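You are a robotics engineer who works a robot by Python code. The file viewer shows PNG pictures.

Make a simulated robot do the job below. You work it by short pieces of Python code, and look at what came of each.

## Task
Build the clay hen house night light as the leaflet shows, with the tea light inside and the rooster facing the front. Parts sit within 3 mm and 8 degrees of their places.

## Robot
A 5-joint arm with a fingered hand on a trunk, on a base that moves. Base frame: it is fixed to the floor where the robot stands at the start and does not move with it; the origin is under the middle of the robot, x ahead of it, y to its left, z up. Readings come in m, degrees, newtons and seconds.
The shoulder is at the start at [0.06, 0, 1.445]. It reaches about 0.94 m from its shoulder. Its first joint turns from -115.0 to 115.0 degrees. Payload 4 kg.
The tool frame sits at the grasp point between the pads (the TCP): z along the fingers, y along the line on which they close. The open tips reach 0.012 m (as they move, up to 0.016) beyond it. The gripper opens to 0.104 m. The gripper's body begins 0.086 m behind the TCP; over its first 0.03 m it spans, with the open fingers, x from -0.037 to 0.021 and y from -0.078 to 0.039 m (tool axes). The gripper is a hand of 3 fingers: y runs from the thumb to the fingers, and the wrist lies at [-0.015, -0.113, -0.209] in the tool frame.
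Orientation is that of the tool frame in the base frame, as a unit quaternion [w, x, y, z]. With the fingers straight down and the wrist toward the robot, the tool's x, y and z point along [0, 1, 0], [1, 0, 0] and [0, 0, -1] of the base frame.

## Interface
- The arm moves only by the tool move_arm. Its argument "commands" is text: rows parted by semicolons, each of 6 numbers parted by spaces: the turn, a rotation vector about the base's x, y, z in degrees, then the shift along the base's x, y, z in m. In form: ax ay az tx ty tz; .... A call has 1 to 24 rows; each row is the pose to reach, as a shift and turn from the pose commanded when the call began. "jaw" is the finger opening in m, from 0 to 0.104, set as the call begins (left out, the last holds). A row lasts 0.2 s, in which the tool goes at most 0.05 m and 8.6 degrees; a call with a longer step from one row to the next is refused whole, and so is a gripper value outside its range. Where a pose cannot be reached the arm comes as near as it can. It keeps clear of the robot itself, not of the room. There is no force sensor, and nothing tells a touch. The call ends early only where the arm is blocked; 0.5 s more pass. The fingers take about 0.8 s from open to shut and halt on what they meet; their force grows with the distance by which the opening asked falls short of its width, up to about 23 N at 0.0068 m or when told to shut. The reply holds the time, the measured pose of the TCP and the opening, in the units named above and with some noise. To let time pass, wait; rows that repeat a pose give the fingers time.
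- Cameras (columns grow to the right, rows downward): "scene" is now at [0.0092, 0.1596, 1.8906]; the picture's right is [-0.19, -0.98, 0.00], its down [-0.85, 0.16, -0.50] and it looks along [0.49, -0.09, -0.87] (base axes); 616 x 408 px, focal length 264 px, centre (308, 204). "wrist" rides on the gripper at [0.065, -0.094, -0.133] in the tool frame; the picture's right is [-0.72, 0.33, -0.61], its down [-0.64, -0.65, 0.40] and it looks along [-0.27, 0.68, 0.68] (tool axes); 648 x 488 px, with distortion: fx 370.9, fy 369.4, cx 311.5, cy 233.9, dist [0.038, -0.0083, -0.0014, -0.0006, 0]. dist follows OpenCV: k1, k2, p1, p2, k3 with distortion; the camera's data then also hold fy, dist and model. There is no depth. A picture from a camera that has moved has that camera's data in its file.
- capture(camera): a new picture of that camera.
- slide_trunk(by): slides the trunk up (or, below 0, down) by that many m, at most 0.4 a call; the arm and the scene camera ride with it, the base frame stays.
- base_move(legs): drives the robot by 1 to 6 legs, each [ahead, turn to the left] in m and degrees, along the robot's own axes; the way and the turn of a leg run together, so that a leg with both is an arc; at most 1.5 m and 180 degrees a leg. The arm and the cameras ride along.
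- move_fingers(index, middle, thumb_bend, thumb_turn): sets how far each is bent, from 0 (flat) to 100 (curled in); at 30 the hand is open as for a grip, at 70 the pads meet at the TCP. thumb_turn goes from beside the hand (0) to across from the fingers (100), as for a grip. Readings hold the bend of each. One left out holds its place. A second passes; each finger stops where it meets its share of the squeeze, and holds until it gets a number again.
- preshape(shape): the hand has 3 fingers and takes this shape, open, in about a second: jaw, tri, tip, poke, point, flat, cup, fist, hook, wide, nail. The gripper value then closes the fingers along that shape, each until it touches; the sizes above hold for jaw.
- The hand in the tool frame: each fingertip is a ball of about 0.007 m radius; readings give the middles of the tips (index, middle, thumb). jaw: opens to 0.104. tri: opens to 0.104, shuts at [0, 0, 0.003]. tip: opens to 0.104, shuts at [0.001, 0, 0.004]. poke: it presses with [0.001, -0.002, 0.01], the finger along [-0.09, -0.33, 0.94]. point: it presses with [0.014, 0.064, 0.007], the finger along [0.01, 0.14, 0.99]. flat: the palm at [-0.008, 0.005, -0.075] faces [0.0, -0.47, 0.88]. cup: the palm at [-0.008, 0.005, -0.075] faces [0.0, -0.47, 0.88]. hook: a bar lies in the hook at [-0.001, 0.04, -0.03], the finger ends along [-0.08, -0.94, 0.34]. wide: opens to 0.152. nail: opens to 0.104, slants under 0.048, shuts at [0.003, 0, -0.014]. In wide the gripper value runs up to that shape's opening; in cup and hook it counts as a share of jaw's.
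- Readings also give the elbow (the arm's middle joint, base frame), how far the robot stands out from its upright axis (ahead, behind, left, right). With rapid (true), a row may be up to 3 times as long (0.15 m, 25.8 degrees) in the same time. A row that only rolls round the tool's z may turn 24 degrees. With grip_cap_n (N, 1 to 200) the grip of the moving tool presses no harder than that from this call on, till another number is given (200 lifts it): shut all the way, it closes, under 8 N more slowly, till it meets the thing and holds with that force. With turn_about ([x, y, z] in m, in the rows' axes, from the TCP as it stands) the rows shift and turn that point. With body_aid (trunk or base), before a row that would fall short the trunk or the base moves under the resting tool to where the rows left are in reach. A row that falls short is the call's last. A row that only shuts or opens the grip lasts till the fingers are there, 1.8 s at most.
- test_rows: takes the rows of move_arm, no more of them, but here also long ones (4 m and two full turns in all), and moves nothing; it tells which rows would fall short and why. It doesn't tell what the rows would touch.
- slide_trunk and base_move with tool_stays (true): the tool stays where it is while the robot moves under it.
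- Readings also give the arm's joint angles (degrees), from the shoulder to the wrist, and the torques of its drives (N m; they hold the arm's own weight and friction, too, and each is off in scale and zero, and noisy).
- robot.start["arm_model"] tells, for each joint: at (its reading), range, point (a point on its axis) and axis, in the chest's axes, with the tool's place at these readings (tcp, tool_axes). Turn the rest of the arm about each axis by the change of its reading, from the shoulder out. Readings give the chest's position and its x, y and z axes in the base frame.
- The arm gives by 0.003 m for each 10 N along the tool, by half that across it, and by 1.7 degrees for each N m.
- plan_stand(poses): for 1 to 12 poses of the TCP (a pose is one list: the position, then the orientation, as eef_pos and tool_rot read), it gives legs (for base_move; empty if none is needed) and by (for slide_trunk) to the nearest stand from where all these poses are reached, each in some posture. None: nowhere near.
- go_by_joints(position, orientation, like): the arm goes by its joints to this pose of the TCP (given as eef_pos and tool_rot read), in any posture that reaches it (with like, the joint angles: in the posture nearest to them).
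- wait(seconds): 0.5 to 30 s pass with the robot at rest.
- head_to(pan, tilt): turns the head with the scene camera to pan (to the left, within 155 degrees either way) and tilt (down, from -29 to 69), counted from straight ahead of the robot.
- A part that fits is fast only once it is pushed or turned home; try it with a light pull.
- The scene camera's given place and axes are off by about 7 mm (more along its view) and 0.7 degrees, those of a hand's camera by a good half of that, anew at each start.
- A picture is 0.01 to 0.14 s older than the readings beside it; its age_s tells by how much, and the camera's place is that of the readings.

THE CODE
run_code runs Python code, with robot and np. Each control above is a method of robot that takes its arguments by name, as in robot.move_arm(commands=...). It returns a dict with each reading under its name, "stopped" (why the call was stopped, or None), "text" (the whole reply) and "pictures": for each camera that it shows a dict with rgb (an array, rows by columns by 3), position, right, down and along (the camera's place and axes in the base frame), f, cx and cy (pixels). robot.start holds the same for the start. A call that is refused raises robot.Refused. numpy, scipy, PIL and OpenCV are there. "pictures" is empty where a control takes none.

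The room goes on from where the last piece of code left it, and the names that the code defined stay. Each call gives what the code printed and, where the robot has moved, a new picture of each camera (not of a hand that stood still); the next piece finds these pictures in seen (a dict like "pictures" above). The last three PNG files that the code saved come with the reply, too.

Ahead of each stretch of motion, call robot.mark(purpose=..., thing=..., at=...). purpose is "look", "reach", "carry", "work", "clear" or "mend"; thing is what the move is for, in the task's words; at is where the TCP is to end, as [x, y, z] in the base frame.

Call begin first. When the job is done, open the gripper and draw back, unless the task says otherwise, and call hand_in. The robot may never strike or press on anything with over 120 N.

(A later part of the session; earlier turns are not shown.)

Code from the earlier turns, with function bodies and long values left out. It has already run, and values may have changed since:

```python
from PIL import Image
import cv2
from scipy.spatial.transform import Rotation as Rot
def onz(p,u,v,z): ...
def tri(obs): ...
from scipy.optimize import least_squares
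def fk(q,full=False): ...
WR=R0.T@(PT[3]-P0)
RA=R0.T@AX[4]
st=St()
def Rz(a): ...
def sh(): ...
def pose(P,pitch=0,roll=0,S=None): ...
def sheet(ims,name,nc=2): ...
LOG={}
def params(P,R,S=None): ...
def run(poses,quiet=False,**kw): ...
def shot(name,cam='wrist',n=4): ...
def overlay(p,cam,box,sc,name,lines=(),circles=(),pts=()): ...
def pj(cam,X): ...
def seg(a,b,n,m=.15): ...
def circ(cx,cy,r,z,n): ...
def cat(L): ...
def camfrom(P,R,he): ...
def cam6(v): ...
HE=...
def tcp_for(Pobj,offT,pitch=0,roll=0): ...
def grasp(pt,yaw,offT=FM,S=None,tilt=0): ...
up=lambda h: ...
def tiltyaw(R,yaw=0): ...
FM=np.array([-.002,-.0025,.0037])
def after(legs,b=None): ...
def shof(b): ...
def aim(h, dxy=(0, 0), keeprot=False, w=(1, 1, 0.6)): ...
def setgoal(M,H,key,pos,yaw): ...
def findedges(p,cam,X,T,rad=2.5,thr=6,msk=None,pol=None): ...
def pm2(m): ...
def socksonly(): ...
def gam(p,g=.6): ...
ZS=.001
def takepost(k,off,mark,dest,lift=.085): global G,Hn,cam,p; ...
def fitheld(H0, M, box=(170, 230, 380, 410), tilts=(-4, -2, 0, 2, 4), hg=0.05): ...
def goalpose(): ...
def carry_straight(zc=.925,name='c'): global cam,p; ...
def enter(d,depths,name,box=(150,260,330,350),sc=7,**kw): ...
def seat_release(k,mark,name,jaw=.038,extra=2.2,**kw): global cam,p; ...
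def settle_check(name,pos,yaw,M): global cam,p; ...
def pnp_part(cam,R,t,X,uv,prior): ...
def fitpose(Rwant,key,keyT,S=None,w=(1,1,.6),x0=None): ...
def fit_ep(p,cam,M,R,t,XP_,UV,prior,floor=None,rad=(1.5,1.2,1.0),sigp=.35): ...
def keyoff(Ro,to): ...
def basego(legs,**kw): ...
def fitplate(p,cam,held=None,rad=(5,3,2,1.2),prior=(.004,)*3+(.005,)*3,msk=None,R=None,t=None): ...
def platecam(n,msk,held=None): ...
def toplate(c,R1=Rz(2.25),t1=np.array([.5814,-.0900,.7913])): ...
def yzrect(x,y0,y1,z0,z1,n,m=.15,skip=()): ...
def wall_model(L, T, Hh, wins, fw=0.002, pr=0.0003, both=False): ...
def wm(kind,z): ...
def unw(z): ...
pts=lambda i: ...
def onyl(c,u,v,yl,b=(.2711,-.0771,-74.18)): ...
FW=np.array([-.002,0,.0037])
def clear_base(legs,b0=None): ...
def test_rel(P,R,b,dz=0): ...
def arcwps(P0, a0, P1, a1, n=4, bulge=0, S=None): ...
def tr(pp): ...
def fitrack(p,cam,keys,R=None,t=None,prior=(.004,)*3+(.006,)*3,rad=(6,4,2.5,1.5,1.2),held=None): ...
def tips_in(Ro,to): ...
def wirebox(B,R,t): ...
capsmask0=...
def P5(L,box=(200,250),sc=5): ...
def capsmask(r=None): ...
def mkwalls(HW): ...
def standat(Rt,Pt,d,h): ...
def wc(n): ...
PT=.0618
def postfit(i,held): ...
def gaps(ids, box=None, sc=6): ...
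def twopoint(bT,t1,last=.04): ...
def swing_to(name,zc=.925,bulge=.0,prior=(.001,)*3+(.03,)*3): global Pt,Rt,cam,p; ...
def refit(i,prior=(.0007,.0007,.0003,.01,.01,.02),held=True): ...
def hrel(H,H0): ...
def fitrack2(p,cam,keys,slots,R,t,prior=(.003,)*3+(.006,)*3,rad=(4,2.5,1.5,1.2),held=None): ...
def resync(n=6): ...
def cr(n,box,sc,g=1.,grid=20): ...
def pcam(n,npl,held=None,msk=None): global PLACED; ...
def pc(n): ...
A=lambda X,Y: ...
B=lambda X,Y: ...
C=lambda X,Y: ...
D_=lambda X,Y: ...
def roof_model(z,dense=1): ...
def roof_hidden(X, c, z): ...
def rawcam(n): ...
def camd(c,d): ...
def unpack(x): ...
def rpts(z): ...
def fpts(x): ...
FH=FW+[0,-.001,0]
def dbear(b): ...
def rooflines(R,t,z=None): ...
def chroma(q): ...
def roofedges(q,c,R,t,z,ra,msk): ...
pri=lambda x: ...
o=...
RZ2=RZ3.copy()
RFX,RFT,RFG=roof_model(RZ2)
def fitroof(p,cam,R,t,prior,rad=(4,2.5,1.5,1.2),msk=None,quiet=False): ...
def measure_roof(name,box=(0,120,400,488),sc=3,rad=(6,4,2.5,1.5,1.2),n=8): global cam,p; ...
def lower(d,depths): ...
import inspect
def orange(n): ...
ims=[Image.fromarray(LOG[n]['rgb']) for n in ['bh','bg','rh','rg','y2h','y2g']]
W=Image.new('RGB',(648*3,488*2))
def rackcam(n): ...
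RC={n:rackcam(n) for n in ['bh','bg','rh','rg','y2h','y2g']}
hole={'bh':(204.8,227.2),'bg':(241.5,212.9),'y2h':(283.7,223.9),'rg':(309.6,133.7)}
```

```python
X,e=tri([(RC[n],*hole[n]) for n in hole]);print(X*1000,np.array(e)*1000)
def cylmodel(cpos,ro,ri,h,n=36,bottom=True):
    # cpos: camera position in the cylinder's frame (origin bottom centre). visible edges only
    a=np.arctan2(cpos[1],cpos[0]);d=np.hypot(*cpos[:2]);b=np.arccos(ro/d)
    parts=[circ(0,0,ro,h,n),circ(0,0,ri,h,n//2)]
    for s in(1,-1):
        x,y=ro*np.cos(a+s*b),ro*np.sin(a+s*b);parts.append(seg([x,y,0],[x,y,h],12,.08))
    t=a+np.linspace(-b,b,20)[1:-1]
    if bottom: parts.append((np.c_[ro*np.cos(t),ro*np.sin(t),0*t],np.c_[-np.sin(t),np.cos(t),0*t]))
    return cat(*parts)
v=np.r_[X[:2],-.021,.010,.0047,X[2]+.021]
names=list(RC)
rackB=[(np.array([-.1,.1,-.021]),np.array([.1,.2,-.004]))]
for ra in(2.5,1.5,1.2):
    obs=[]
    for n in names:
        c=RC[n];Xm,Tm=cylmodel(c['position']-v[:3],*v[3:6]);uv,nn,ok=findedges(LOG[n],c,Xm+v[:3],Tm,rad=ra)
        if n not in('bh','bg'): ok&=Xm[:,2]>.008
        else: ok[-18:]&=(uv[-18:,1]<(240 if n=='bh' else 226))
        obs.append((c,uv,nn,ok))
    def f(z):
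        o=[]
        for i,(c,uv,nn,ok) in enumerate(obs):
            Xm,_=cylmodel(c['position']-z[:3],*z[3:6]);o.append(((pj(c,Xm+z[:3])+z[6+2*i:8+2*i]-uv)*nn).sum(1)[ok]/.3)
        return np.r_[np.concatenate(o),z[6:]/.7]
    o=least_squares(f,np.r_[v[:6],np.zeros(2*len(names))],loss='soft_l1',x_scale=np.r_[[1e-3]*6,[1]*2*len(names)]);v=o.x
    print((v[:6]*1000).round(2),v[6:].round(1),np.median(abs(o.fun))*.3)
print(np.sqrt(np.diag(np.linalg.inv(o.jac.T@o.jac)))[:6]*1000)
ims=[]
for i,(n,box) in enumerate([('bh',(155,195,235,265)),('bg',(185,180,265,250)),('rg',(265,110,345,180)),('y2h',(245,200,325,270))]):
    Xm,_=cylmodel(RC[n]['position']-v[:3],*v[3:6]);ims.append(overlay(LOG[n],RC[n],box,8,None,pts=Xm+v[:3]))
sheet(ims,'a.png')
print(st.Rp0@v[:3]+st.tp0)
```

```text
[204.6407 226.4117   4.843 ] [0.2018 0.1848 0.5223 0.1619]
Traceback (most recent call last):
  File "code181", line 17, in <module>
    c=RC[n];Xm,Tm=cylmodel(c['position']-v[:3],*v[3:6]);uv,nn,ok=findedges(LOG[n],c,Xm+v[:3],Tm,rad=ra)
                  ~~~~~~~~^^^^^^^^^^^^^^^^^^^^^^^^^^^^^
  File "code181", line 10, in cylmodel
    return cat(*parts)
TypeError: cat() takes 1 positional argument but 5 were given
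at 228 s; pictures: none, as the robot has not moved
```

```python
def cylmodel(cpos,ro,ri,h,n=36,bottom=True):
    a=np.arctan2(cpos[1],cpos[0]);d=np.hypot(*cpos[:2]);b=np.arccos(ro/d)
    parts=[circ(0,0,ro,h,n),circ(0,0,ri,h,n//2)]
    for s in(1,-1):
        x,y=ro*np.cos(a+s*b),ro*np.sin(a+s*b);parts.append(seg([x,y,0],[x,y,h],12,.08))
    t=a+np.linspace(-b,b,20)[1:-1]
    if bottom: parts.append((np.c_[ro*np.cos(t),ro*np.sin(t),0*t],np.c_[-np.sin(t),np.cos(t),0*t]))
    return np.vstack([q[0] for q in parts]),np.vstack([q[1] for q in parts])
v=np.r_[X[:2],-.021,.010,.0047,X[2]+.021]
for ra in(2.5,1.5,1.2):
    obs=[]
    for n in names:
        c=RC[n];Xm,Tm=cylmodel(c['position']-v[:3],*v[3:6]);uv,nn,ok=findedges(LOG[n],c,Xm+v[:3],Tm,rad=ra)
        if n not in('bh','bg'): ok&=Xm[:,2]>.008
        else: ok[-18:]&=(uv[-18:,1]<(240 if n=='bh' else 226))
        obs.append((c,uv,nn,ok))
    def f(z):
        o=[]
        for i,(c,uv,nn,ok) in enumerate(obs):
            Xm,_=cylmodel(c['position']-z[:3],*z[3:6]);o.append(((pj(c,Xm+z[:3])+z[6+2*i:8+2*i]-uv)*nn).sum(1)[ok]/.3)
        return np.r_[np.concatenate(o),z[6:]/.7]
    o=least_squares(f,np.r_[v[:6],np.zeros(2*len(names))],loss='soft_l1',x_scale=np.r_[[1e-3]*6,[1]*2*len(names)]);v=o.x
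    print((v[:6]*1000).round(2),v[6:].round(1),np.median(abs(o.fun))*.3)
print(np.sqrt(np.diag(np.linalg.inv(o.jac.T@o.jac)))[:6]*1000)
ims=[]
for i,(n,box) in enumerate([('bh',(155,195,235,265)),('bg',(185,180,265,250)),('rg',(265,110,345,180)),('y2h',(245,200,325,270))]):
    Xm,_=cylmodel(RC[n]['position']-v[:3],*v[3:6]);ims.append(overlay(LOG[n],RC[n],box,8,None,pts=Xm+v[:3]))
sheet(ims,'a.png')
print(st.Rp0@v[:3]+st.tp0)
```

```text
[203.02 227.19 -19.01   9.33   4.48  25.24] [ 0.5 -0.   0.3  0.3  0.2  0.7  0.4  1.1  1.6 -0.2  1.7 -0. ] 0.13677409164029056
[203.39 227.03 -19.35   9.36   4.45  25.31] [ 0.2  0.1  0.1  0.4  0.1  0.6  0.2  0.9  1.1 -0.2  1.2 -0.1] 0.13557986894132762
[203.71 226.91 -19.67   9.38   4.47  25.31] [ 0.2  0.2  0.1  0.4  0.   0.5  0.2  0.7  0.9 -0.3  1.  -0.3] 0.13325543760178132
[0.8402 0.3079 1.0087 0.0494 0.0352 0.198 ]
[0.7761 0.1432 0.7713]
at 228 s; pictures: a.png
```

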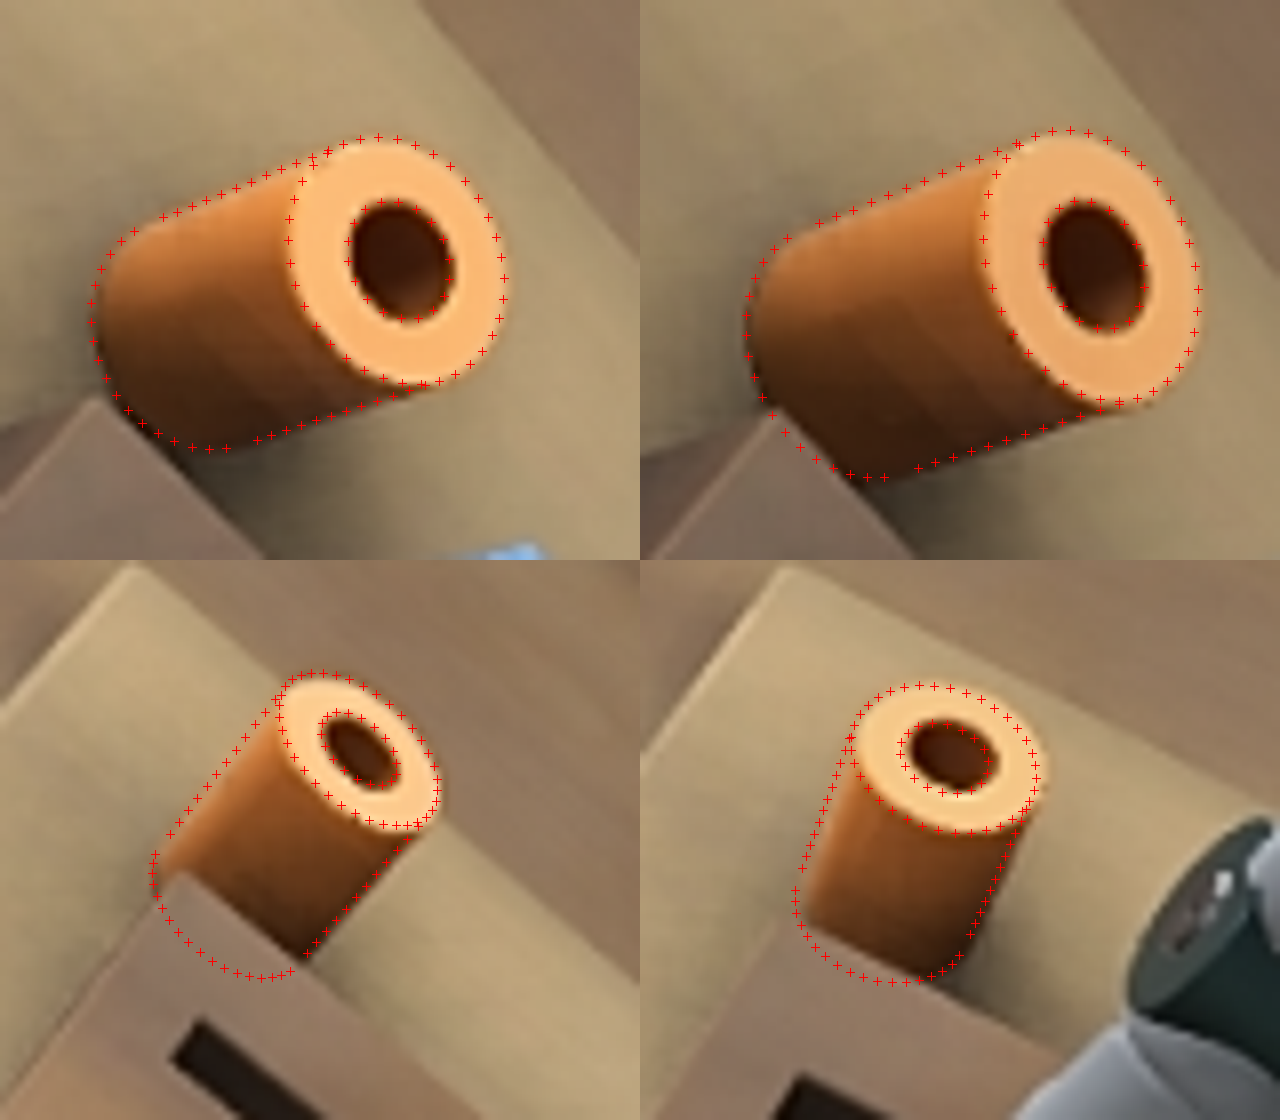

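```python
CH=dict(ro=.0094,ri=.0045,h=.0254);CHP=np.array([.2043,.2266,-.0206])
cor={'bh':(166.3,244.1),'bg':(201.6,230.4),'rg':(287.2,148.3),'y2h':(262.5,243.5)}
X,e=tri([(RC[n],*cor[n]) for n in cor]);print('corner',X*1000,np.array(e)*1000)
for n,uv in(('bh',(187,263.5)),('bg',(219,250)),('y2h',(296,259.5)),('rg',(320,173))):print(n,onz(RC[n],*uv,X[2])*1000)
print(FW,FM,FH,st.tp,st.tp0,tiltyaw(st.Rp))
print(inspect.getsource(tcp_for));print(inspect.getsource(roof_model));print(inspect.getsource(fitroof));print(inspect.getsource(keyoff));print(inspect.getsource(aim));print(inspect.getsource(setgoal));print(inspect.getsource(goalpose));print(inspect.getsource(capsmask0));print(RZ2,RFX)
```

```text
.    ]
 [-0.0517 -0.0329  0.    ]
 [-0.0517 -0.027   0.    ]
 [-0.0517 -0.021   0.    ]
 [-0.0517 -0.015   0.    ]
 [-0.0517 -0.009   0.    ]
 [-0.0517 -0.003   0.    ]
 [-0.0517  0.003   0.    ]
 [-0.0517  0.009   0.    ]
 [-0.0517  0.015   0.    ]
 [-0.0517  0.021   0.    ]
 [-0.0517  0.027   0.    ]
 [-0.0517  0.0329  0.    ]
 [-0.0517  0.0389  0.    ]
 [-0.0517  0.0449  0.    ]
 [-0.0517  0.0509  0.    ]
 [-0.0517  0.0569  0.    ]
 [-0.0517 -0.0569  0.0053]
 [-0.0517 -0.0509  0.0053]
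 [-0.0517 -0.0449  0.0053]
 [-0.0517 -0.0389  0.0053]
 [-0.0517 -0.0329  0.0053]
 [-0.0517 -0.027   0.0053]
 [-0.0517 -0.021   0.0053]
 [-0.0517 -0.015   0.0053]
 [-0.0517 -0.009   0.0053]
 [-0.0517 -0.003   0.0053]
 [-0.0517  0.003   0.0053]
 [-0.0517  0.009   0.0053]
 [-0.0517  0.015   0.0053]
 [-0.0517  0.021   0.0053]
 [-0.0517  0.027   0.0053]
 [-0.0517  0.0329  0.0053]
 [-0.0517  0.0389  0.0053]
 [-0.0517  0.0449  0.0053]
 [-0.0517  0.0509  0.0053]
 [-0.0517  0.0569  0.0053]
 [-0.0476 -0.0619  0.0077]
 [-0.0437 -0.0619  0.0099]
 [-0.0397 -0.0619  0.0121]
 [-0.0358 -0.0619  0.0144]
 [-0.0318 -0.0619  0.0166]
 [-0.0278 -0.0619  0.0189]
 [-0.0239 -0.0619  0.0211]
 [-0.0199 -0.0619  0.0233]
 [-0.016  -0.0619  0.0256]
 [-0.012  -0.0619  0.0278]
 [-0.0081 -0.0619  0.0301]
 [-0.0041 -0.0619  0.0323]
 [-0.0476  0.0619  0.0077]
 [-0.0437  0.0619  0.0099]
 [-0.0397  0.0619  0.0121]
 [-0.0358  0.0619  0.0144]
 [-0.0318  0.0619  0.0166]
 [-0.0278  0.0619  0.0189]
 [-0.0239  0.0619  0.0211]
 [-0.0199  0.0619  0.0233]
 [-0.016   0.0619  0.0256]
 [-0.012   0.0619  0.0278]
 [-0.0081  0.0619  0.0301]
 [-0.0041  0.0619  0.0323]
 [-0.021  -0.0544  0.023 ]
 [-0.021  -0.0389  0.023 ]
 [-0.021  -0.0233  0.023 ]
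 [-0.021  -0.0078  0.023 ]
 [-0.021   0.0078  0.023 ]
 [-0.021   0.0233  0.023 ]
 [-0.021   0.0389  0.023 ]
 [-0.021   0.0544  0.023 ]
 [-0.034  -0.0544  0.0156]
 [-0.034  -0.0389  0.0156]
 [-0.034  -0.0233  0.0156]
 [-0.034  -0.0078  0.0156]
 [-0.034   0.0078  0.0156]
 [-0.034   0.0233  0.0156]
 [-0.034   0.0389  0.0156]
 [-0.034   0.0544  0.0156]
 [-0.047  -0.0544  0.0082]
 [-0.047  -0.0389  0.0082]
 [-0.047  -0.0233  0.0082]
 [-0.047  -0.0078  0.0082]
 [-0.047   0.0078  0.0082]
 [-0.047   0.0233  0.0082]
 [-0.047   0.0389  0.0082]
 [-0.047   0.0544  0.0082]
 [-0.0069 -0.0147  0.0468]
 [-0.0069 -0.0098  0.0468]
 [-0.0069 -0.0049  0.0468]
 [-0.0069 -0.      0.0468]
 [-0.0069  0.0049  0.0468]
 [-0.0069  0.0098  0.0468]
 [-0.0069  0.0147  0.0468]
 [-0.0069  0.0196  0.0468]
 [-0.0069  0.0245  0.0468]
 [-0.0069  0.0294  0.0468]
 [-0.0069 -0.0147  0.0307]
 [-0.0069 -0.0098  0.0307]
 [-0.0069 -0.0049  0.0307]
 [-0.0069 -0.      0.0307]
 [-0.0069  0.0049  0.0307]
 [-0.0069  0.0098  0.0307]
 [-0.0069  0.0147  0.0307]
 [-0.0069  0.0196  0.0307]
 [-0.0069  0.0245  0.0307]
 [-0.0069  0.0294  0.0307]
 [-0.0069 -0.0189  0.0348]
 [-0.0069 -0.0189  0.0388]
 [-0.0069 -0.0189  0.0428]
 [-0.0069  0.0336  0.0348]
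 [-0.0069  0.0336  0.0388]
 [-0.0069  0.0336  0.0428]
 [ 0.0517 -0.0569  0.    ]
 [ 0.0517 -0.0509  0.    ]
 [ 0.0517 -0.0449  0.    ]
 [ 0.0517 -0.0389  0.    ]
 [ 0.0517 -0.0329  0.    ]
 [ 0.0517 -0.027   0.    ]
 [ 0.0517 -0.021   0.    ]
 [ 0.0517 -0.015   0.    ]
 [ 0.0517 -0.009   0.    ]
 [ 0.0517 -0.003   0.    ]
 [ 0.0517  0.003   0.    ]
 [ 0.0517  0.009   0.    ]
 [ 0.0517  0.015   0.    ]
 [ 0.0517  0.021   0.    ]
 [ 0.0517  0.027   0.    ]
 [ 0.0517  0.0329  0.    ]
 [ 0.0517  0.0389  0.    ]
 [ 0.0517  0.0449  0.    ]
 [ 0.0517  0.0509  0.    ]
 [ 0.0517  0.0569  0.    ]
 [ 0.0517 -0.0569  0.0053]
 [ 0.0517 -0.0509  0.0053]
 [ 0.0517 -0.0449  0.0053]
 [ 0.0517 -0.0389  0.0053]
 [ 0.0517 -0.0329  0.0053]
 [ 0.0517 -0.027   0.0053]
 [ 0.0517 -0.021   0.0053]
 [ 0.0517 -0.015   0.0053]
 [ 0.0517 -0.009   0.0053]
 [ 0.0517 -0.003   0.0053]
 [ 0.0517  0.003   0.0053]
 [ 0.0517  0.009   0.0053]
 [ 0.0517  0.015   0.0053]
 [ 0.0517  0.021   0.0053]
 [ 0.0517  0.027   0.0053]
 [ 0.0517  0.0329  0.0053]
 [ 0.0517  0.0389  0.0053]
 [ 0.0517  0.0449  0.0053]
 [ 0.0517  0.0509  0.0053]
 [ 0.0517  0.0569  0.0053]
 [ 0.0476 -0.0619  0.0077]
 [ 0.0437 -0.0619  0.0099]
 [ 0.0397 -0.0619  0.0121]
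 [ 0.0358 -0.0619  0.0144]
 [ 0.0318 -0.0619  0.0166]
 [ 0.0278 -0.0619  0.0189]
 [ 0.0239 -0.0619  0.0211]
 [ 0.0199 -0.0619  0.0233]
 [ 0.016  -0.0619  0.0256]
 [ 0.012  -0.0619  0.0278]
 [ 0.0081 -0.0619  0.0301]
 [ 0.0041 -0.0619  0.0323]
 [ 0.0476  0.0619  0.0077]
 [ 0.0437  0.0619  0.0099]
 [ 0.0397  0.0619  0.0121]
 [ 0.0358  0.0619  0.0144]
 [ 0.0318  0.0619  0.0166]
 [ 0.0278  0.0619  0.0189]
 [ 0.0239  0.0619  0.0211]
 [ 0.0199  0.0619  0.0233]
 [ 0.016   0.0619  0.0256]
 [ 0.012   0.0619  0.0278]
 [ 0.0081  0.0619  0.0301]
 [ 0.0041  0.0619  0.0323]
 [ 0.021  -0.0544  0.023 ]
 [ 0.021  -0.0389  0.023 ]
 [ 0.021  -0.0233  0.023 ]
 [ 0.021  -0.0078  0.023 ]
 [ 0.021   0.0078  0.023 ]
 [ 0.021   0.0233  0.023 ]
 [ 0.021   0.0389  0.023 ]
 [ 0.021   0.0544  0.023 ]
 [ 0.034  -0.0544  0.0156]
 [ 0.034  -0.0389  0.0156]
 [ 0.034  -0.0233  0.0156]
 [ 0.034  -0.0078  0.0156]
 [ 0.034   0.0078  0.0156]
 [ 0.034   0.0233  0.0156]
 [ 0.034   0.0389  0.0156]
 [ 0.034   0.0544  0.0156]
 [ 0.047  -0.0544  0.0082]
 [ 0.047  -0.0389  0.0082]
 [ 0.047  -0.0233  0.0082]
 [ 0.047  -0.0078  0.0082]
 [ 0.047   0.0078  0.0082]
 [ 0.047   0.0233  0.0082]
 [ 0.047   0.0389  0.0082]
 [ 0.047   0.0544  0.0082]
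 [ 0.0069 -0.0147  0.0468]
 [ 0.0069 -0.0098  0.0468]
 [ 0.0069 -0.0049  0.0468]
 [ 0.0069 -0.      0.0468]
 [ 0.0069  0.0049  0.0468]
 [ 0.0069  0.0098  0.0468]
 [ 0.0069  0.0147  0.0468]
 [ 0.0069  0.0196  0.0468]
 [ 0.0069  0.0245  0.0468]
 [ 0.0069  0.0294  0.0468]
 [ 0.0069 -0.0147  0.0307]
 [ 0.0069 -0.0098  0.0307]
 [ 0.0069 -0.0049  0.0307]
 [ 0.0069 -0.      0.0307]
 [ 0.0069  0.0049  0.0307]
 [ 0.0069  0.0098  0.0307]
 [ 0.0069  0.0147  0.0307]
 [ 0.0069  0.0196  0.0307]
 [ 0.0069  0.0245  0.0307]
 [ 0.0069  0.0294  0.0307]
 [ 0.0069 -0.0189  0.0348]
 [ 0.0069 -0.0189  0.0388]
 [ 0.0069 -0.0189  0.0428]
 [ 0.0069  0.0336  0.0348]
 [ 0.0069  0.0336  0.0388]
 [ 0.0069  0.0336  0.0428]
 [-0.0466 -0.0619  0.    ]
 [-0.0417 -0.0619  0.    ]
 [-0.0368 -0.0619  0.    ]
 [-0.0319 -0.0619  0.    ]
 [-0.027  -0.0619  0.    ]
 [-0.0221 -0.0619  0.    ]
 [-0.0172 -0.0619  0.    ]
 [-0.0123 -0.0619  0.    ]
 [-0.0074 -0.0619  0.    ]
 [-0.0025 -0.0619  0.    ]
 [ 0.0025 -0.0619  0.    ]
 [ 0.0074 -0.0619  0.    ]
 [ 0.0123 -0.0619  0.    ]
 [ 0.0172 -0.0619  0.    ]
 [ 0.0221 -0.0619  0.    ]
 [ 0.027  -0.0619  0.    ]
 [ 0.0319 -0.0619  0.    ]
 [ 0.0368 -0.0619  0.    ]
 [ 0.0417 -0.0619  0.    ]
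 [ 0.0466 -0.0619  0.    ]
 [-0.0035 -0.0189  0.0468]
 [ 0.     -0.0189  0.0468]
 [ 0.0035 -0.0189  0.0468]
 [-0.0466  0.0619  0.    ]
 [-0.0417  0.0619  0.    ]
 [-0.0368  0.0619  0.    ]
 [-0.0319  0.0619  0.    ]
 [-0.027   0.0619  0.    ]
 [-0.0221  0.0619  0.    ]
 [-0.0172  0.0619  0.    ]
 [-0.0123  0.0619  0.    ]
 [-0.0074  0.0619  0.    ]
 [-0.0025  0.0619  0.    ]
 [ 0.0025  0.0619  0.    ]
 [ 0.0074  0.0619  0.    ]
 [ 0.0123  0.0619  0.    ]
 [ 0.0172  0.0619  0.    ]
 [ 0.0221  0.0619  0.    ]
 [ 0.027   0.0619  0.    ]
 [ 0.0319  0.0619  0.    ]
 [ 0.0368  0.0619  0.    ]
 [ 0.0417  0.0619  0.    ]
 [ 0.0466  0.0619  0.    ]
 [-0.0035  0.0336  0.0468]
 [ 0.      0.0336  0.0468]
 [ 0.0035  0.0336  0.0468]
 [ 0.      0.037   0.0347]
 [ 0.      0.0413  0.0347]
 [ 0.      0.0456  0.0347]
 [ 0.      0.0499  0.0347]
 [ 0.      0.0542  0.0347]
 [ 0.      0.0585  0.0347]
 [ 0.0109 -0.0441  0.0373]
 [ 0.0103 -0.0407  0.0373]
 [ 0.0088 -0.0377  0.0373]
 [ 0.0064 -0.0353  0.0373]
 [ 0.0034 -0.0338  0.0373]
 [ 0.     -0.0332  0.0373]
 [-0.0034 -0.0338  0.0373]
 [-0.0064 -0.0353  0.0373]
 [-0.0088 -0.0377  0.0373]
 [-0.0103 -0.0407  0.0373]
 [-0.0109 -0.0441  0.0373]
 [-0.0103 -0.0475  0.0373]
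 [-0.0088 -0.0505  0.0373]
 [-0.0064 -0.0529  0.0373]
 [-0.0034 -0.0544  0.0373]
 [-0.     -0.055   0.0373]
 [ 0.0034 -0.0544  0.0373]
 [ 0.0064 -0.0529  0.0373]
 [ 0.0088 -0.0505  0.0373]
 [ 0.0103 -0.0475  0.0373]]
at 228 s; pictures: none, as the robot has not moved
```

```python
X,e=tri([(RC[n],*cor[n]) for n in cor]);print('corner',X*1000,np.array(e)*1000)
for n,uv in(('bh',(187,263.5)),('bg',(219,250)),('y2h',(296,259.5)),('rg',(320,173))):print(n,onz(RC[n],*uv,X[2])*1000)
print(FW,FM,FH,st.tp,st.tp0,tiltyaw(st.Rp))
print(RZ2)
```

```text
corner [185.2651 233.6459  -5.5935] [0.4854 0.1508 0.1433 0.7471]
bh [185.3133 217.2228  -5.5935]
bg [184.8415 219.6956  -5.5935]
y2h [187.216  204.7691  -5.5935]
rg [187.1391 201.2317  -5.5935]
[-0.002   0.      0.0037] [-0.002  -0.0025  0.0037] [-0.002  -0.001   0.0037] [ 0.5795 -0.0898  0.7896] [ 0.5815 -0.0915  0.791 ] [-0.43 -0.2   2.21]
[ 0.0517  0.0619  0.0053  0.0347  0.0069  0.0263  0.0074  0.0468 -0.0441  0.0109  0.0373  0.004   0.0494  0.021   0.034   0.047 ]
at 228 s; pictures: none, as the robot has not moved
```

```python
print(RA,WR,st.base)
def chgrasp(Cw,psi,theta,S,depth=.006,w=.030):
    # Cw: chimney bottom centre (world). closing yaw psi, closing line dipping by theta. returns pose and margins
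    offT=np.array([-.0027,-.0015,.0037])
    P,R,pi,ro,phi,az=grasp(Cw,psi,offT,S,theta)
    tc=np.array([[.006,.0125,.0038],[-.0113,.0125,.004],[0,-.0165,.0034]]);z=(tc@R.T+P)[:,2]
    P,R,pi,ro,phi,az=grasp(Cw+up(Cw[2]+CH['h']-depth-z.max()),psi,offT,S,theta)
    return P,R,pi,ro,phi,az,tc@R.T+P
def rackdist(Xw,Rp,tp):
    X=(np.atleast_2d(Xw)-tp)@Rp;return np.linalg.norm(np.maximum(X-[.1857,.2336,-.0052],0),axis=1)
Cw=st.Rp0@CHP+st.tp0
for S in(sh(),sh()+[.2*np.cos(np.radians(48.6)),.2*np.sin(np.radians(48.6)),0]):
  for psi in(-30,-35,-40):
    for th in(0,3,6,9):
        try:P,R,pi,ro,phi,az,T=chgrasp(Cw,psi,th,S)
        except Exception as e: continue
        tt=np.array([[0,y,.0036] for y in np.linspace(-.0165,-.023,6)])@R.T+P
        print(S[:2].round(2),psi,th,'phi %.1f az %.1f pitch %.1f roll %.1f'%(phi,az,pi,ro),'tips under top',((Cw[2]+CH['h']-T[:,2])*1000).round(1),'thumb-rack %.1f'%(rackdist(tt,st.Rp0,st.tp0).min()*1000),'reach %.3f'%np.linalg.norm(P+R@WR-S))
```

```text
[-0.0001  0.6018  0.7986] [-0.0151 -0.1135 -0.2092] [ 0.163   0.0217 48.7   ]
[0.21 0.07] -30 0 phi 30.4 az 3.9 pitch 9.5 roll 44.3 tips under top [ 6.  14.9  8.7] thumb-rack 6.4 reach 0.637
[0.21 0.07] -30 3 phi 27.0 az 3.9 pitch 5.4 roll 42.3 tips under top [ 6. 14.  7.] thumb-rack 6.7 reach 0.636
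[0.21 0.07] -30 6 phi 23.9 az 4.0 pitch 1.4 roll 40.7 tips under top [ 6.7 13.9  6. ] thumb-rack 7.1 reach 0.638
[0.21 0.07] -30 9 phi 21.1 az 4.1 pitch -2.5 roll 39.4 tips under top [ 8.4 14.8  6. ] thumb-rack 7.0 reach 0.643
[0.21 0.07] -35 0 phi 37.1 az 3.7 pitch 13.4 roll 51.5 tips under top [ 6.  16.6  9.3] thumb-rack 7.8 reach 0.639
[0.21 0.07] -35 3 phi 32.8 az 3.7 pitch 8.8 roll 49.0 tips under top [ 6.  15.5  7.6] thumb-rack 7.7 reach 0.636
[0.21 0.07] -35 6 phi 28.9 az 3.8 pitch 4.4 roll 47.0 tips under top [ 6.1 14.6  6. ] thumb-rack 8.2 reach 0.636
[0.21 0.07] -35 9 phi 25.4 az 3.8 pitch 0.1 roll 45.3 tips under top [ 7.9 15.5  6. ] thumb-rack 8.1 reach 0.640
[0.21 0.07] -40 0 phi 45.7 az 3.5 pitch 19.1 roll 59.5 tips under top [ 6.  18.5 10. ] thumb-rack 9.1 reach 0.647
[0.21 0.07] -40 3 phi 39.9 az 3.6 pitch 13.5 roll 56.2 tips under top [ 6.  17.3  8.4] thumb-rack 8.9 reach 0.640
[0.21 0.07] -40 6 phi 34.9 az 3.6 pitch 8.4 roll 53.6 tips under top [ 6.  16.1  6.6] thumb-rack 9.1 reach 0.636
[0.21 0.07] -40 9 phi 30.5 az 3.7 pitch 3.5 roll 51.5 tips under top [ 7.2 16.2  6. ] thumb-rack 9.2 reach 0.637
[0.34 0.22] -30 0 phi 13.3 az -13.0 pitch 2.0 roll 21.4 tips under top [ 6.  10.2  7. ] thumb-rack 7.2 reach 0.554
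[0.34 0.22] -30 3 phi 11.9 az -13.0 pitch -1.2 roll 20.7 tips under top [ 6.6 10.4  6. ] thumb-rack 7.6 reach 0.555
[0.34 0.22] -30 6 phi 10.6 az -12.9 pitch -4.4 roll 20.0 tips under top [ 8.3 11.7  6. ] thumb-rack 7.6 reach 0.558
[0.34 0.22] -30 9 phi 9.4 az -12.9 pitch -7.6 roll 19.5 tips under top [ 9.9 12.9  6. ] thumb-rack 7.6 reach 0.562
[0.34 0.22] -35 0 phi 17.3 az -13.4 pitch 3.3 roll 27.4 tips under top [ 6.  11.3  7.4] thumb-rack 8.6 reach 0.554
[0.34 0.22] -35 3 phi 15.5 az -13.4 pitch -0.0 roll 26.4 tips under top [ 6.2 11.1  6. ] thumb-rack 8.9 reach 0.555
[0.34 0.22] -35 6 phi 13.8 az -13.3 pitch -3.3 roll 25.5 tips under top [ 7.9 12.2  6. ] thumb-rack 8.9 reach 0.557
[0.34 0.22] -35 9 phi 12.2 az -13.3 pitch -6.6 roll 24.8 tips under top [ 9.5 13.4  6. ] thumb-rack 8.9 reach 0.561
[0.34 0.22] -40 0 phi 21.8 az -13.8 pitch 5.1 roll 33.5 tips under top [ 6.  12.6  7.9] thumb-rack 10.0 reach 0.555
[0.34 0.22] -40 3 phi 19.4 az -13.7 pitch 1.6 roll 32.3 tips under top [ 6.  11.9  6.2] thumb-rack 10.3 reach 0.554
[0.34 0.22] -40 6 phi 17.3 az -13.7 pitch -1.9 roll 31.2 tips under top [ 7.5 12.8  6. ] thumb-rack 10.2 reach 0.556
[0.34 0.22] -40 9 phi 15.3 az -13.6 pitch -5.4 roll 30.2 tips under top [ 9.2 13.9  6. ] thumb-rack 10.1 reach 0.559
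at 228 s; pictures: none, as the robot has not moved
```

```python
last=None
for n,q in LOG.items():
    if 'q' not in q or 'P' not in q: continue
    a,b=fk(q['q']);CR=q['R']@b.T;C=q['P']-CR@a;h=np.degrees(np.arctan2(CR[1,0],CR[0,0]))
    if last is None or np.linalg.norm(C-last[0])>.015 or abs(h-last[1])>4: print(n,C.round(3),round(h,1));last=(C,h)
for legs in([[.2,0]],[[.22,-10]],[[.23,-15]],[[.24,-20]]):
    b=after(legs);S=shof(b);print(legs,b.round(3),S.round(3),clear_base(legs))
    P,R,pi,ro,phi,az,T=chgrasp(Cw,-43,3.5,S)
    Pp,Rp_=pose([.583,-.135,.915],pi,ro,S);print('   phi %.1f'%phi,'place j1 %.1f'%(params(Pp,Rp_,S)[3]-b[2]),'reach %.3f'%np.linalg.norm(Pp+Rp_@WR-S),'closing yaw',np.degrees(np.arctan2(Rp_[1,1],Rp_[0,1])).round(1))
    D=Rz(legs[0][1]);print('   hand rides to',(np.r_[b[:2],0]+D@(st.cP-np.r_[st.C[:2],0])).round(3))
    for l2 in([[0,-40-b[2]]],[[.05,-45-b[2]]]):
        b2=after(l2,b);S2=shof(b2);print('     then',l2,b2.round(3),clear_base(l2,b),'rooster dist %.3f'%np.hypot(*(S2[:2]-[.7776,-.3])))
Image.fromarray(robot.start['pictures']['scene']['rgb']).resize((1232,816),Image.BICUBIC).save('a.png')
```

```text
Traceback (most recent call last):
  File "code186", line 4, in <module>
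    a,b=fk(q['q']);CR=q['R']@b.T;C=q['P']-CR@a;h=np.degrees(np.arctan2(CR[1,0],CR[0,0]))
        ~~^^^^^^^^
  File "code3", line 11, in fk
    pts.append(R@PT[i]+t)
                 ~~^^^
TypeError: 'float' object is not subscriptable
at 228 s; pictures: none, as the robot has not moved
```

```python
def fk2(q,_i=(0,1,3,5,6)):
    am=robot.start['arm_model'];R=np.eye(3);t=np.zeros(3)
    for k,i in enumerate(_i):
        pt=np.array(am['point'][i]);ax=np.array(am['axis'][i]);ax=ax/np.linalg.norm(ax)
        Ri=Rot.from_rotvec(ax*np.radians(q[k]-am['at'][i])).as_matrix();t=t+R@(pt-Ri@pt);R=R@Ri
    return R@np.array(am['tcp'])+t,R@np.array(am['tool_axes']).T
print(st.q,fk2(st.q)[0],st.CR.T@(st.P-st.C))
last=None
for n,q in LOG.items():
    if 'q' not in q or 'P' not in q: continue
    a,b=fk2(q['q']);CR=q['R']@b.T;C=q['P']-CR@a;h=np.degrees(np.arctan2(CR[1,0],CR[0,0]))
    if last is None or np.linalg.norm(C-last[0])>.015 or abs(h-last[1])>4: print(n,C.round(3),round(h,1));last=(C,h)
for legs in([[.2,0]],[[.22,-10]],[[.23,-15]],[[.24,-20]]):
    b=after(legs);S=shof(b);print(legs,b.round(3),S.round(3),clear_base(legs))
    P,R,pi,ro,phi,az,T=chgrasp(Cw,-43,3.5,S)
    Pp,Rp_=pose([.583,-.135,.915],pi,ro,S);print('   phi %.1f'%phi,'place j1 %.1f'%(params(Pp,Rp_,S)[3]-b[2]),'reach %.3f'%np.linalg.norm(Pp+Rp_@WR-S),'closing yaw',np.degrees(np.arctan2(Rp_[1,1],Rp_[0,1])).round(1))
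    D=Rz(legs[0][1]);print('   hand rides to',(np.r_[b[:2],0]+D@(st.cP-np.r_[st.C[:2],0])).round(3))
    for l2 in([[0,-40-b[2]]],[[.05,-45-b[2]]]):
        b2=after(l2,b);S2=shof(b2);print('     then',np.round(l2,2),b2.round(3),clear_base(l2,b),'rooster dist %.3f'%np.hypot(*(S2[:2]-[.7776,-.3])))
Image.fromarray(robot.start['pictures']['scene']['rgb']).resize((1232,816),Image.BICUBIC).save('a.png')
```

```text
[ 70.2  85.5 112.7 -63.8 -32.3] [ 0.1924 -0.3856 -0.5508] [ 0.1923 -0.3854 -0.5504]
w1 [ 0.001 -0.001  1.444] -0.0
w14 [0.123 0.043 1.444] 39.6
B1 [0.156 0.068 1.446] 39.8
C2 [ 0.264 -0.053  1.444] -74.2
C3 [ 0.271 -0.078  1.445] -74.2
A1 [0.225 0.082 1.444] -74.3
y1h [ 0.237 -0.101  1.443] -67.4
y1m [0.253 0.204 1.445] 7.2
y1a [0.307 0.211 1.445] 7.4
bn0 [0.162 0.141 1.445] -74.0
ba [0.184 0.071 1.445] -74.2
ra [ 0.234 -0.107  1.447] -74.0
y2n0 [0.305 0.148 1.446] 12.1
y2a [0.384 0.165 1.444] 11.9
h4 [0.19  0.051 1.445] 48.7
fb [0.166 0.027 1.445] 48.4
[[0.2, 0]] [ 0.298  0.173 48.6  ] [0.338 0.218 1.445] [0.387 0.468 0.098]
   phi 21.6 place j1 -108.2 reach 0.446 closing yaw -87.4
   hand rides to [0.714 0.064 0.893]
     then [[  0.  -88.6]] [  0.298   0.173 -40.   ] [0.387 0.642 0.098] rooster dist 0.614
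     then [[  0.05 -93.6 ]] [  0.343   0.175 -45.   ] [0.367 0.642 0.051] rooster dist 0.584
[[0.22, -10]] [ 0.325  0.175 38.6  ] [0.372 0.212 1.445] [0.375 0.468 0.096]
   phi 21.3 place j1 -101.9 reach 0.431 closing yaw -90.8
   hand rides to [ 0.715 -0.005  0.893]
     then [[  0.  -78.6]] [  0.325   0.175 -40.   ] [0.375 0.651 0.081] rooster dist 0.596
     then [[  0.05 -83.6 ]] [  0.37    0.172 -45.   ] [0.36  0.651 0.023] rooster dist 0.564
[[0.23, -15]] [ 0.339  0.174 33.6  ] [0.389 0.207 1.445] [0.371 0.468 0.096]
   phi 21.4 place j1 -98.8 reach 0.423 closing yaw -92.7
   hand rides to [ 0.712 -0.039  0.893]
     then [[  0.  -73.6]] [  0.339   0.174 -40.   ] [0.371 0.654 0.067] rooster dist 0.587
     then [[  0.05 -78.6 ]] [  0.384   0.169 -45.   ] [0.358 0.654 0.009] rooster dist 0.553
[[0.24, -20]] [ 0.352  0.172 28.6  ] [0.405 0.201 1.445] [0.369 0.468 0.096]
   phi 21.7 place j1 -95.6 reach 0.415 closing yaw -94.9
   hand rides to [ 0.705 -0.073  0.893]
     then [[  0.  -68.6]] [  0.352   0.172 -40.   ] [0.369 0.657 0.054] rooster dist 0.576
     then [[  0.05 -73.6 ]] [  0.398   0.166 -45.   ] [ 0.358  0.657 -0.005] rooster dist 0.541
at 228 s; pictures: a.png
```

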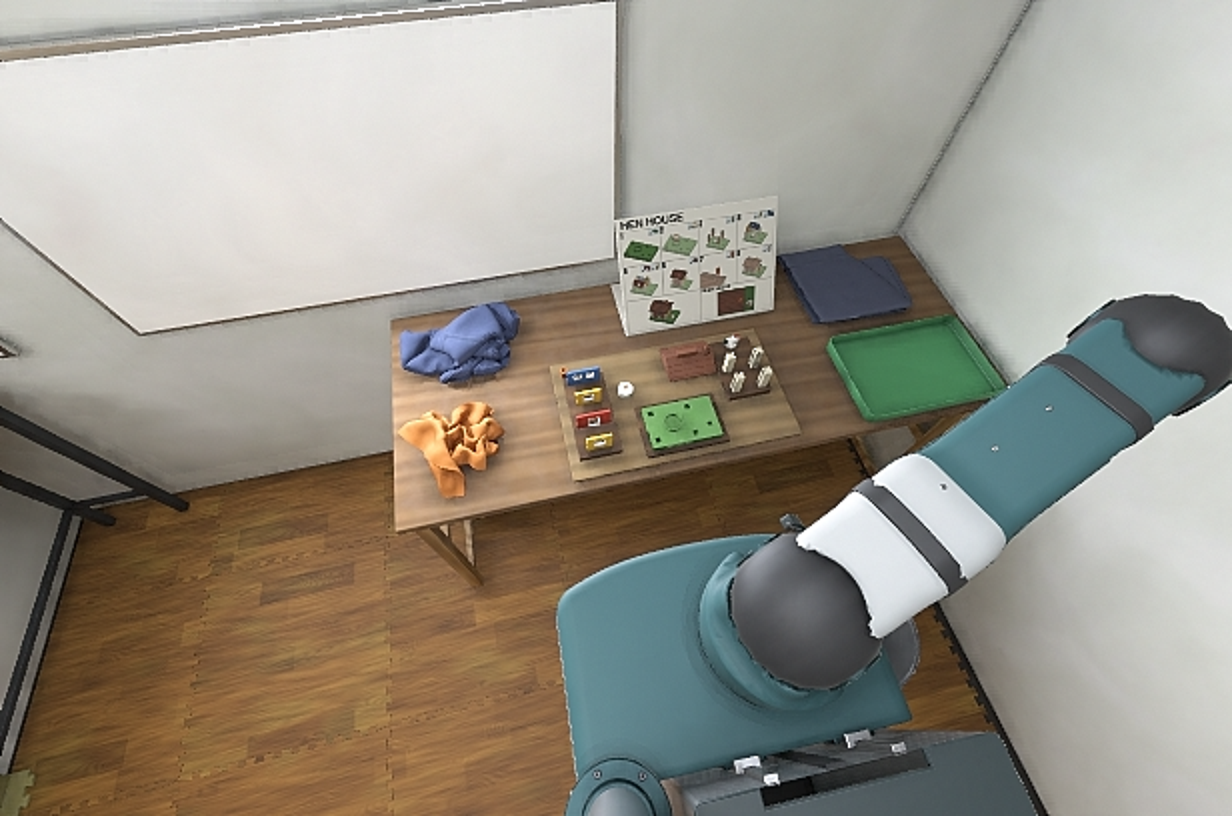

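```python
pi,ro=params(st.cP,st.cR)[:2];P0_=st.cP.copy()
robot.mark(purpose='clear',thing='roof',at=(P0_+up(.042)).round(4).tolist())
r=run([pose(P0_+up(h),pi,ro) for h in(.001,.0015,.0025,.012,.028,.042)],jaw=.030)
st.mask=None
print(r['fingertips'],r['width'],r['joint torques'])
p=shot('fr',n=8);cam=camfrom(st.cP,st.cR,HE)
Rr0,tr0=st.Rp.copy(),st.tp+st.Rp@np.array([0,0,ZS+PT-.0017])
Ro,to,P2=fitroof(p,cam,Rr0,tr0,(.003,)*3+(.02,)*3,rad=(6,4,2.5,1.5,1.2))
hull=cv2.convexHull(pj(cam,np.vstack(rooflines(Ro,to)+[np.array([[x,y,z] for x in(-.052,.052) for y in(-.062,.062) for z in(0,.005)])@Ro.T+to])).round().astype(np.int32))
m_=capsmask().copy();cv2.fillPoly(m_,[hull],0);cv2.polylines(m_,[hull],True,0,7)
Rp_,tp_,P1=fitplate(p,cam,None,msk=m_);print('roof in plate',(Rp_.T@(to-tp_)*1000).round(2),tiltyaw(Rp_.T@Ro))
overlay(gam(p,.8),cam,(0,140,420,488),3,'a.png',pts=np.vstack([P1,P2]))
```

```text
t 229.6 P [ 0.5804 -0.0863  0.9351] err mm [-0.8522  0.0038  0.1734] rot [ 0.08 -0.02 -0.01] w 0.0307 q [ 70.1  78.6 119.6 -63.9 -32.2] chest 1.4446
[[0.0064, 0.0226, 0.0042], [-0.0111, 0.0224, 0.0038], [0.0002, -0.0229, 0.0028]] 0.0307 [-0.23, -16.52, -0.34, 1.26, 0.05, -0.76, 0.18]
 roof n 114 med px 0.40 d mm [ 1.62 -2.43 -0.77] deg [ 0.3   2.14 -1.37] sd [0.08 0.09 0.14] [0.1  0.1  0.06]
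 fit n 130 med px 0.26 d mm [-0.1   0.01  0.19] deg [ 0.05 -0.01 -0.08] sd [0.08 0.09 0.27] [0.11 0.14 0.04]
  plate moved [ 1.02 -1.24  0.97] [-0.04 -0.22  0.  ]
roof in plate [ 0.77 -1.25 59.35] [ 0.42  2.36 -1.36]
at 230 s; pictures: scene, wrist, a.png
```

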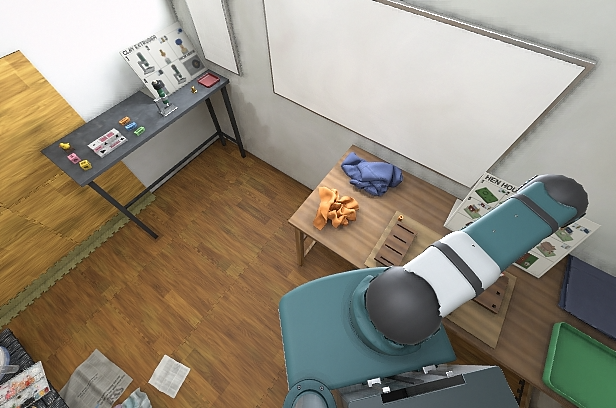

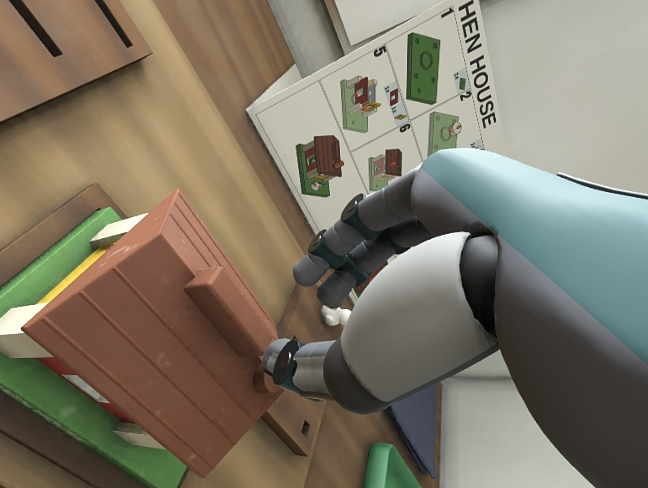

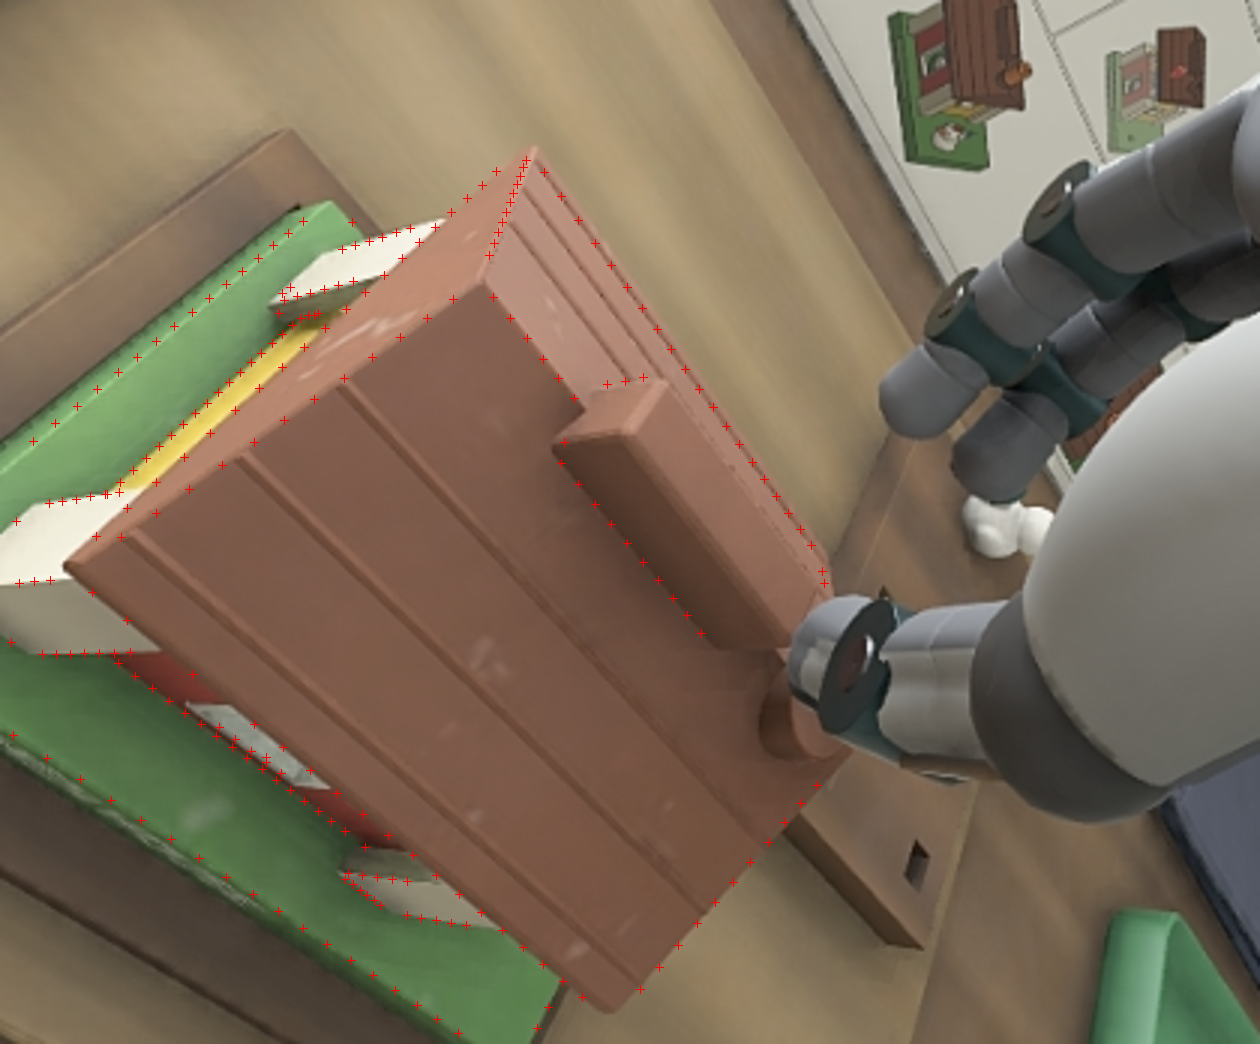

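```python
LOG['fr']['plate']=(Rp_.copy(),tp_.copy())
st.tp,st.Rp=st.tp0.copy(),st.Rp0.copy()
legs=[[.21,-6]];b=after(legs);print(b,clear_base(legs))
robot.mark(purpose='reach',thing='chimney',at=(Cw+up(.022)).round(4).tolist())
r=basego(legs)
st.cP,st.cR=pose(st.P,*params(st.P,st.R)[:2])
p=shot('ch0',n=4);cam=camfrom(st.cP,st.cR,HE)
Xm,_=cylmodel(cam['position']-Cw,CH['ro'],CH['ri'],CH['h'])
overlay(p,cam,(0,0,648,488),2,'a.png',pts=Xm[::3]+Cw)
print(params(st.cP,st.cR))
```

```text
[ 0.3125  0.1733 42.6001] [0.381 0.468 0.098]
stopped None False chest [0.3133 0.173  1.4447] 42.72 sh [0.3574 0.2137 1.4448]
t 231.4 P [0.7153 0.0222 0.935 ] err mm [-0.2326  0.8203  0.0734] rot [ 0.01 -0.12 -0.06] w 0.0307 q [ 70.1  78.7 119.6 -63.9 -32.2] chest 1.4447
(np.float64(8.631372758268462), np.float64(-32.15995962637089), np.float64(-0.0030807138374138315), np.float64(-27.30576829235004))
at 231 s; pictures: scene, wrist, a.png
```

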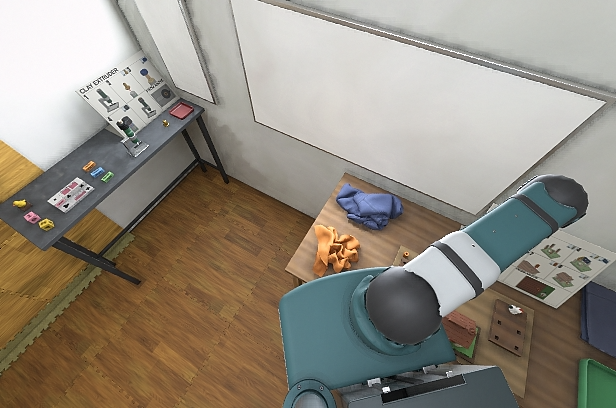

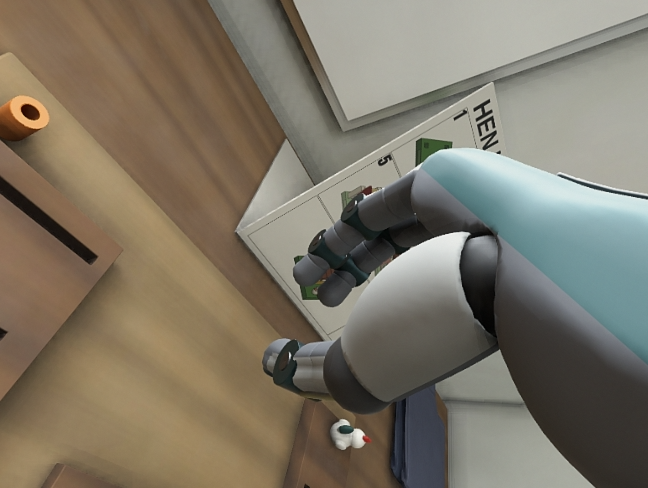

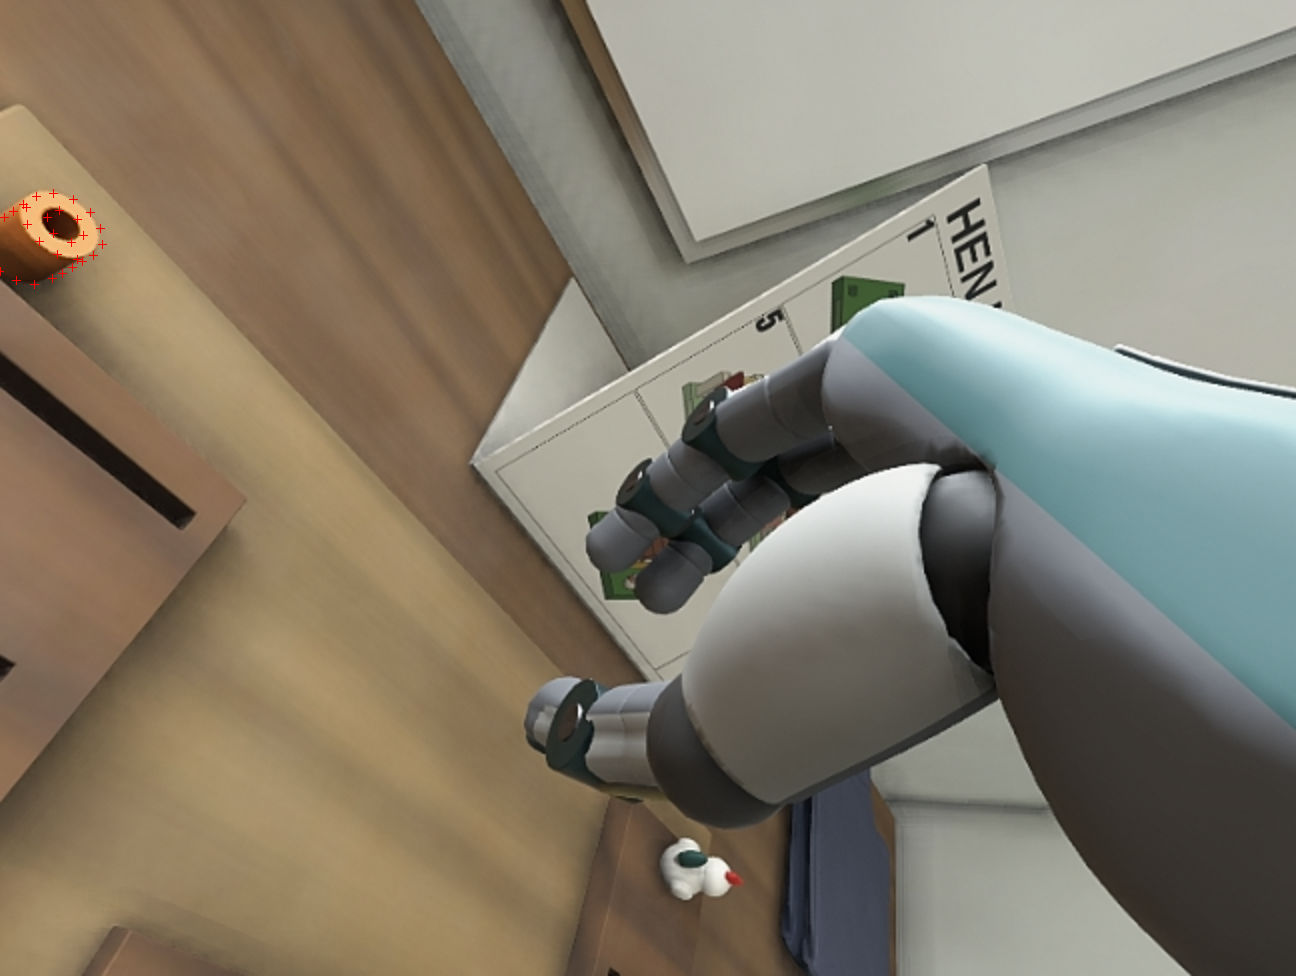

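```python
PG,RG,piG,roG,phi,az,T=chgrasp(Cw,-43,3.5,sh(),depth=.0065);print(PG,piG,roG,phi,az,(Cw[2]+CH['h']-T[:,2])*1000)
ims=[]
for off in(up(.028),-RG[:,2]*.03,up(.04),up(0)):
    P,R=pose(PG+off,piG,roG);c=camfrom(P,R,HE)
    Xm,_=cylmodel(c['position']-Cw,CH['ro'],CH['ri'],CH['h'])
    e=np.array([[.15,.2336,-.0052],[.1857,.2336,-.0052],[.1857,.18,-.0052]])@st.Rp.T+st.tp
    ims.append(overlay(p,c,(200,240,380,400),4,None,pts=Xm+Cw,lines=[e]))
sheet(ims,'a.png')
```

```text
[0.7788 0.1426 0.7913] 2.139858240852085 35.5829265958445 21.551681289563952 -13.97486584138021 [ 6.5    13.0407  6.6861]
at 231 s; pictures: a.png
```

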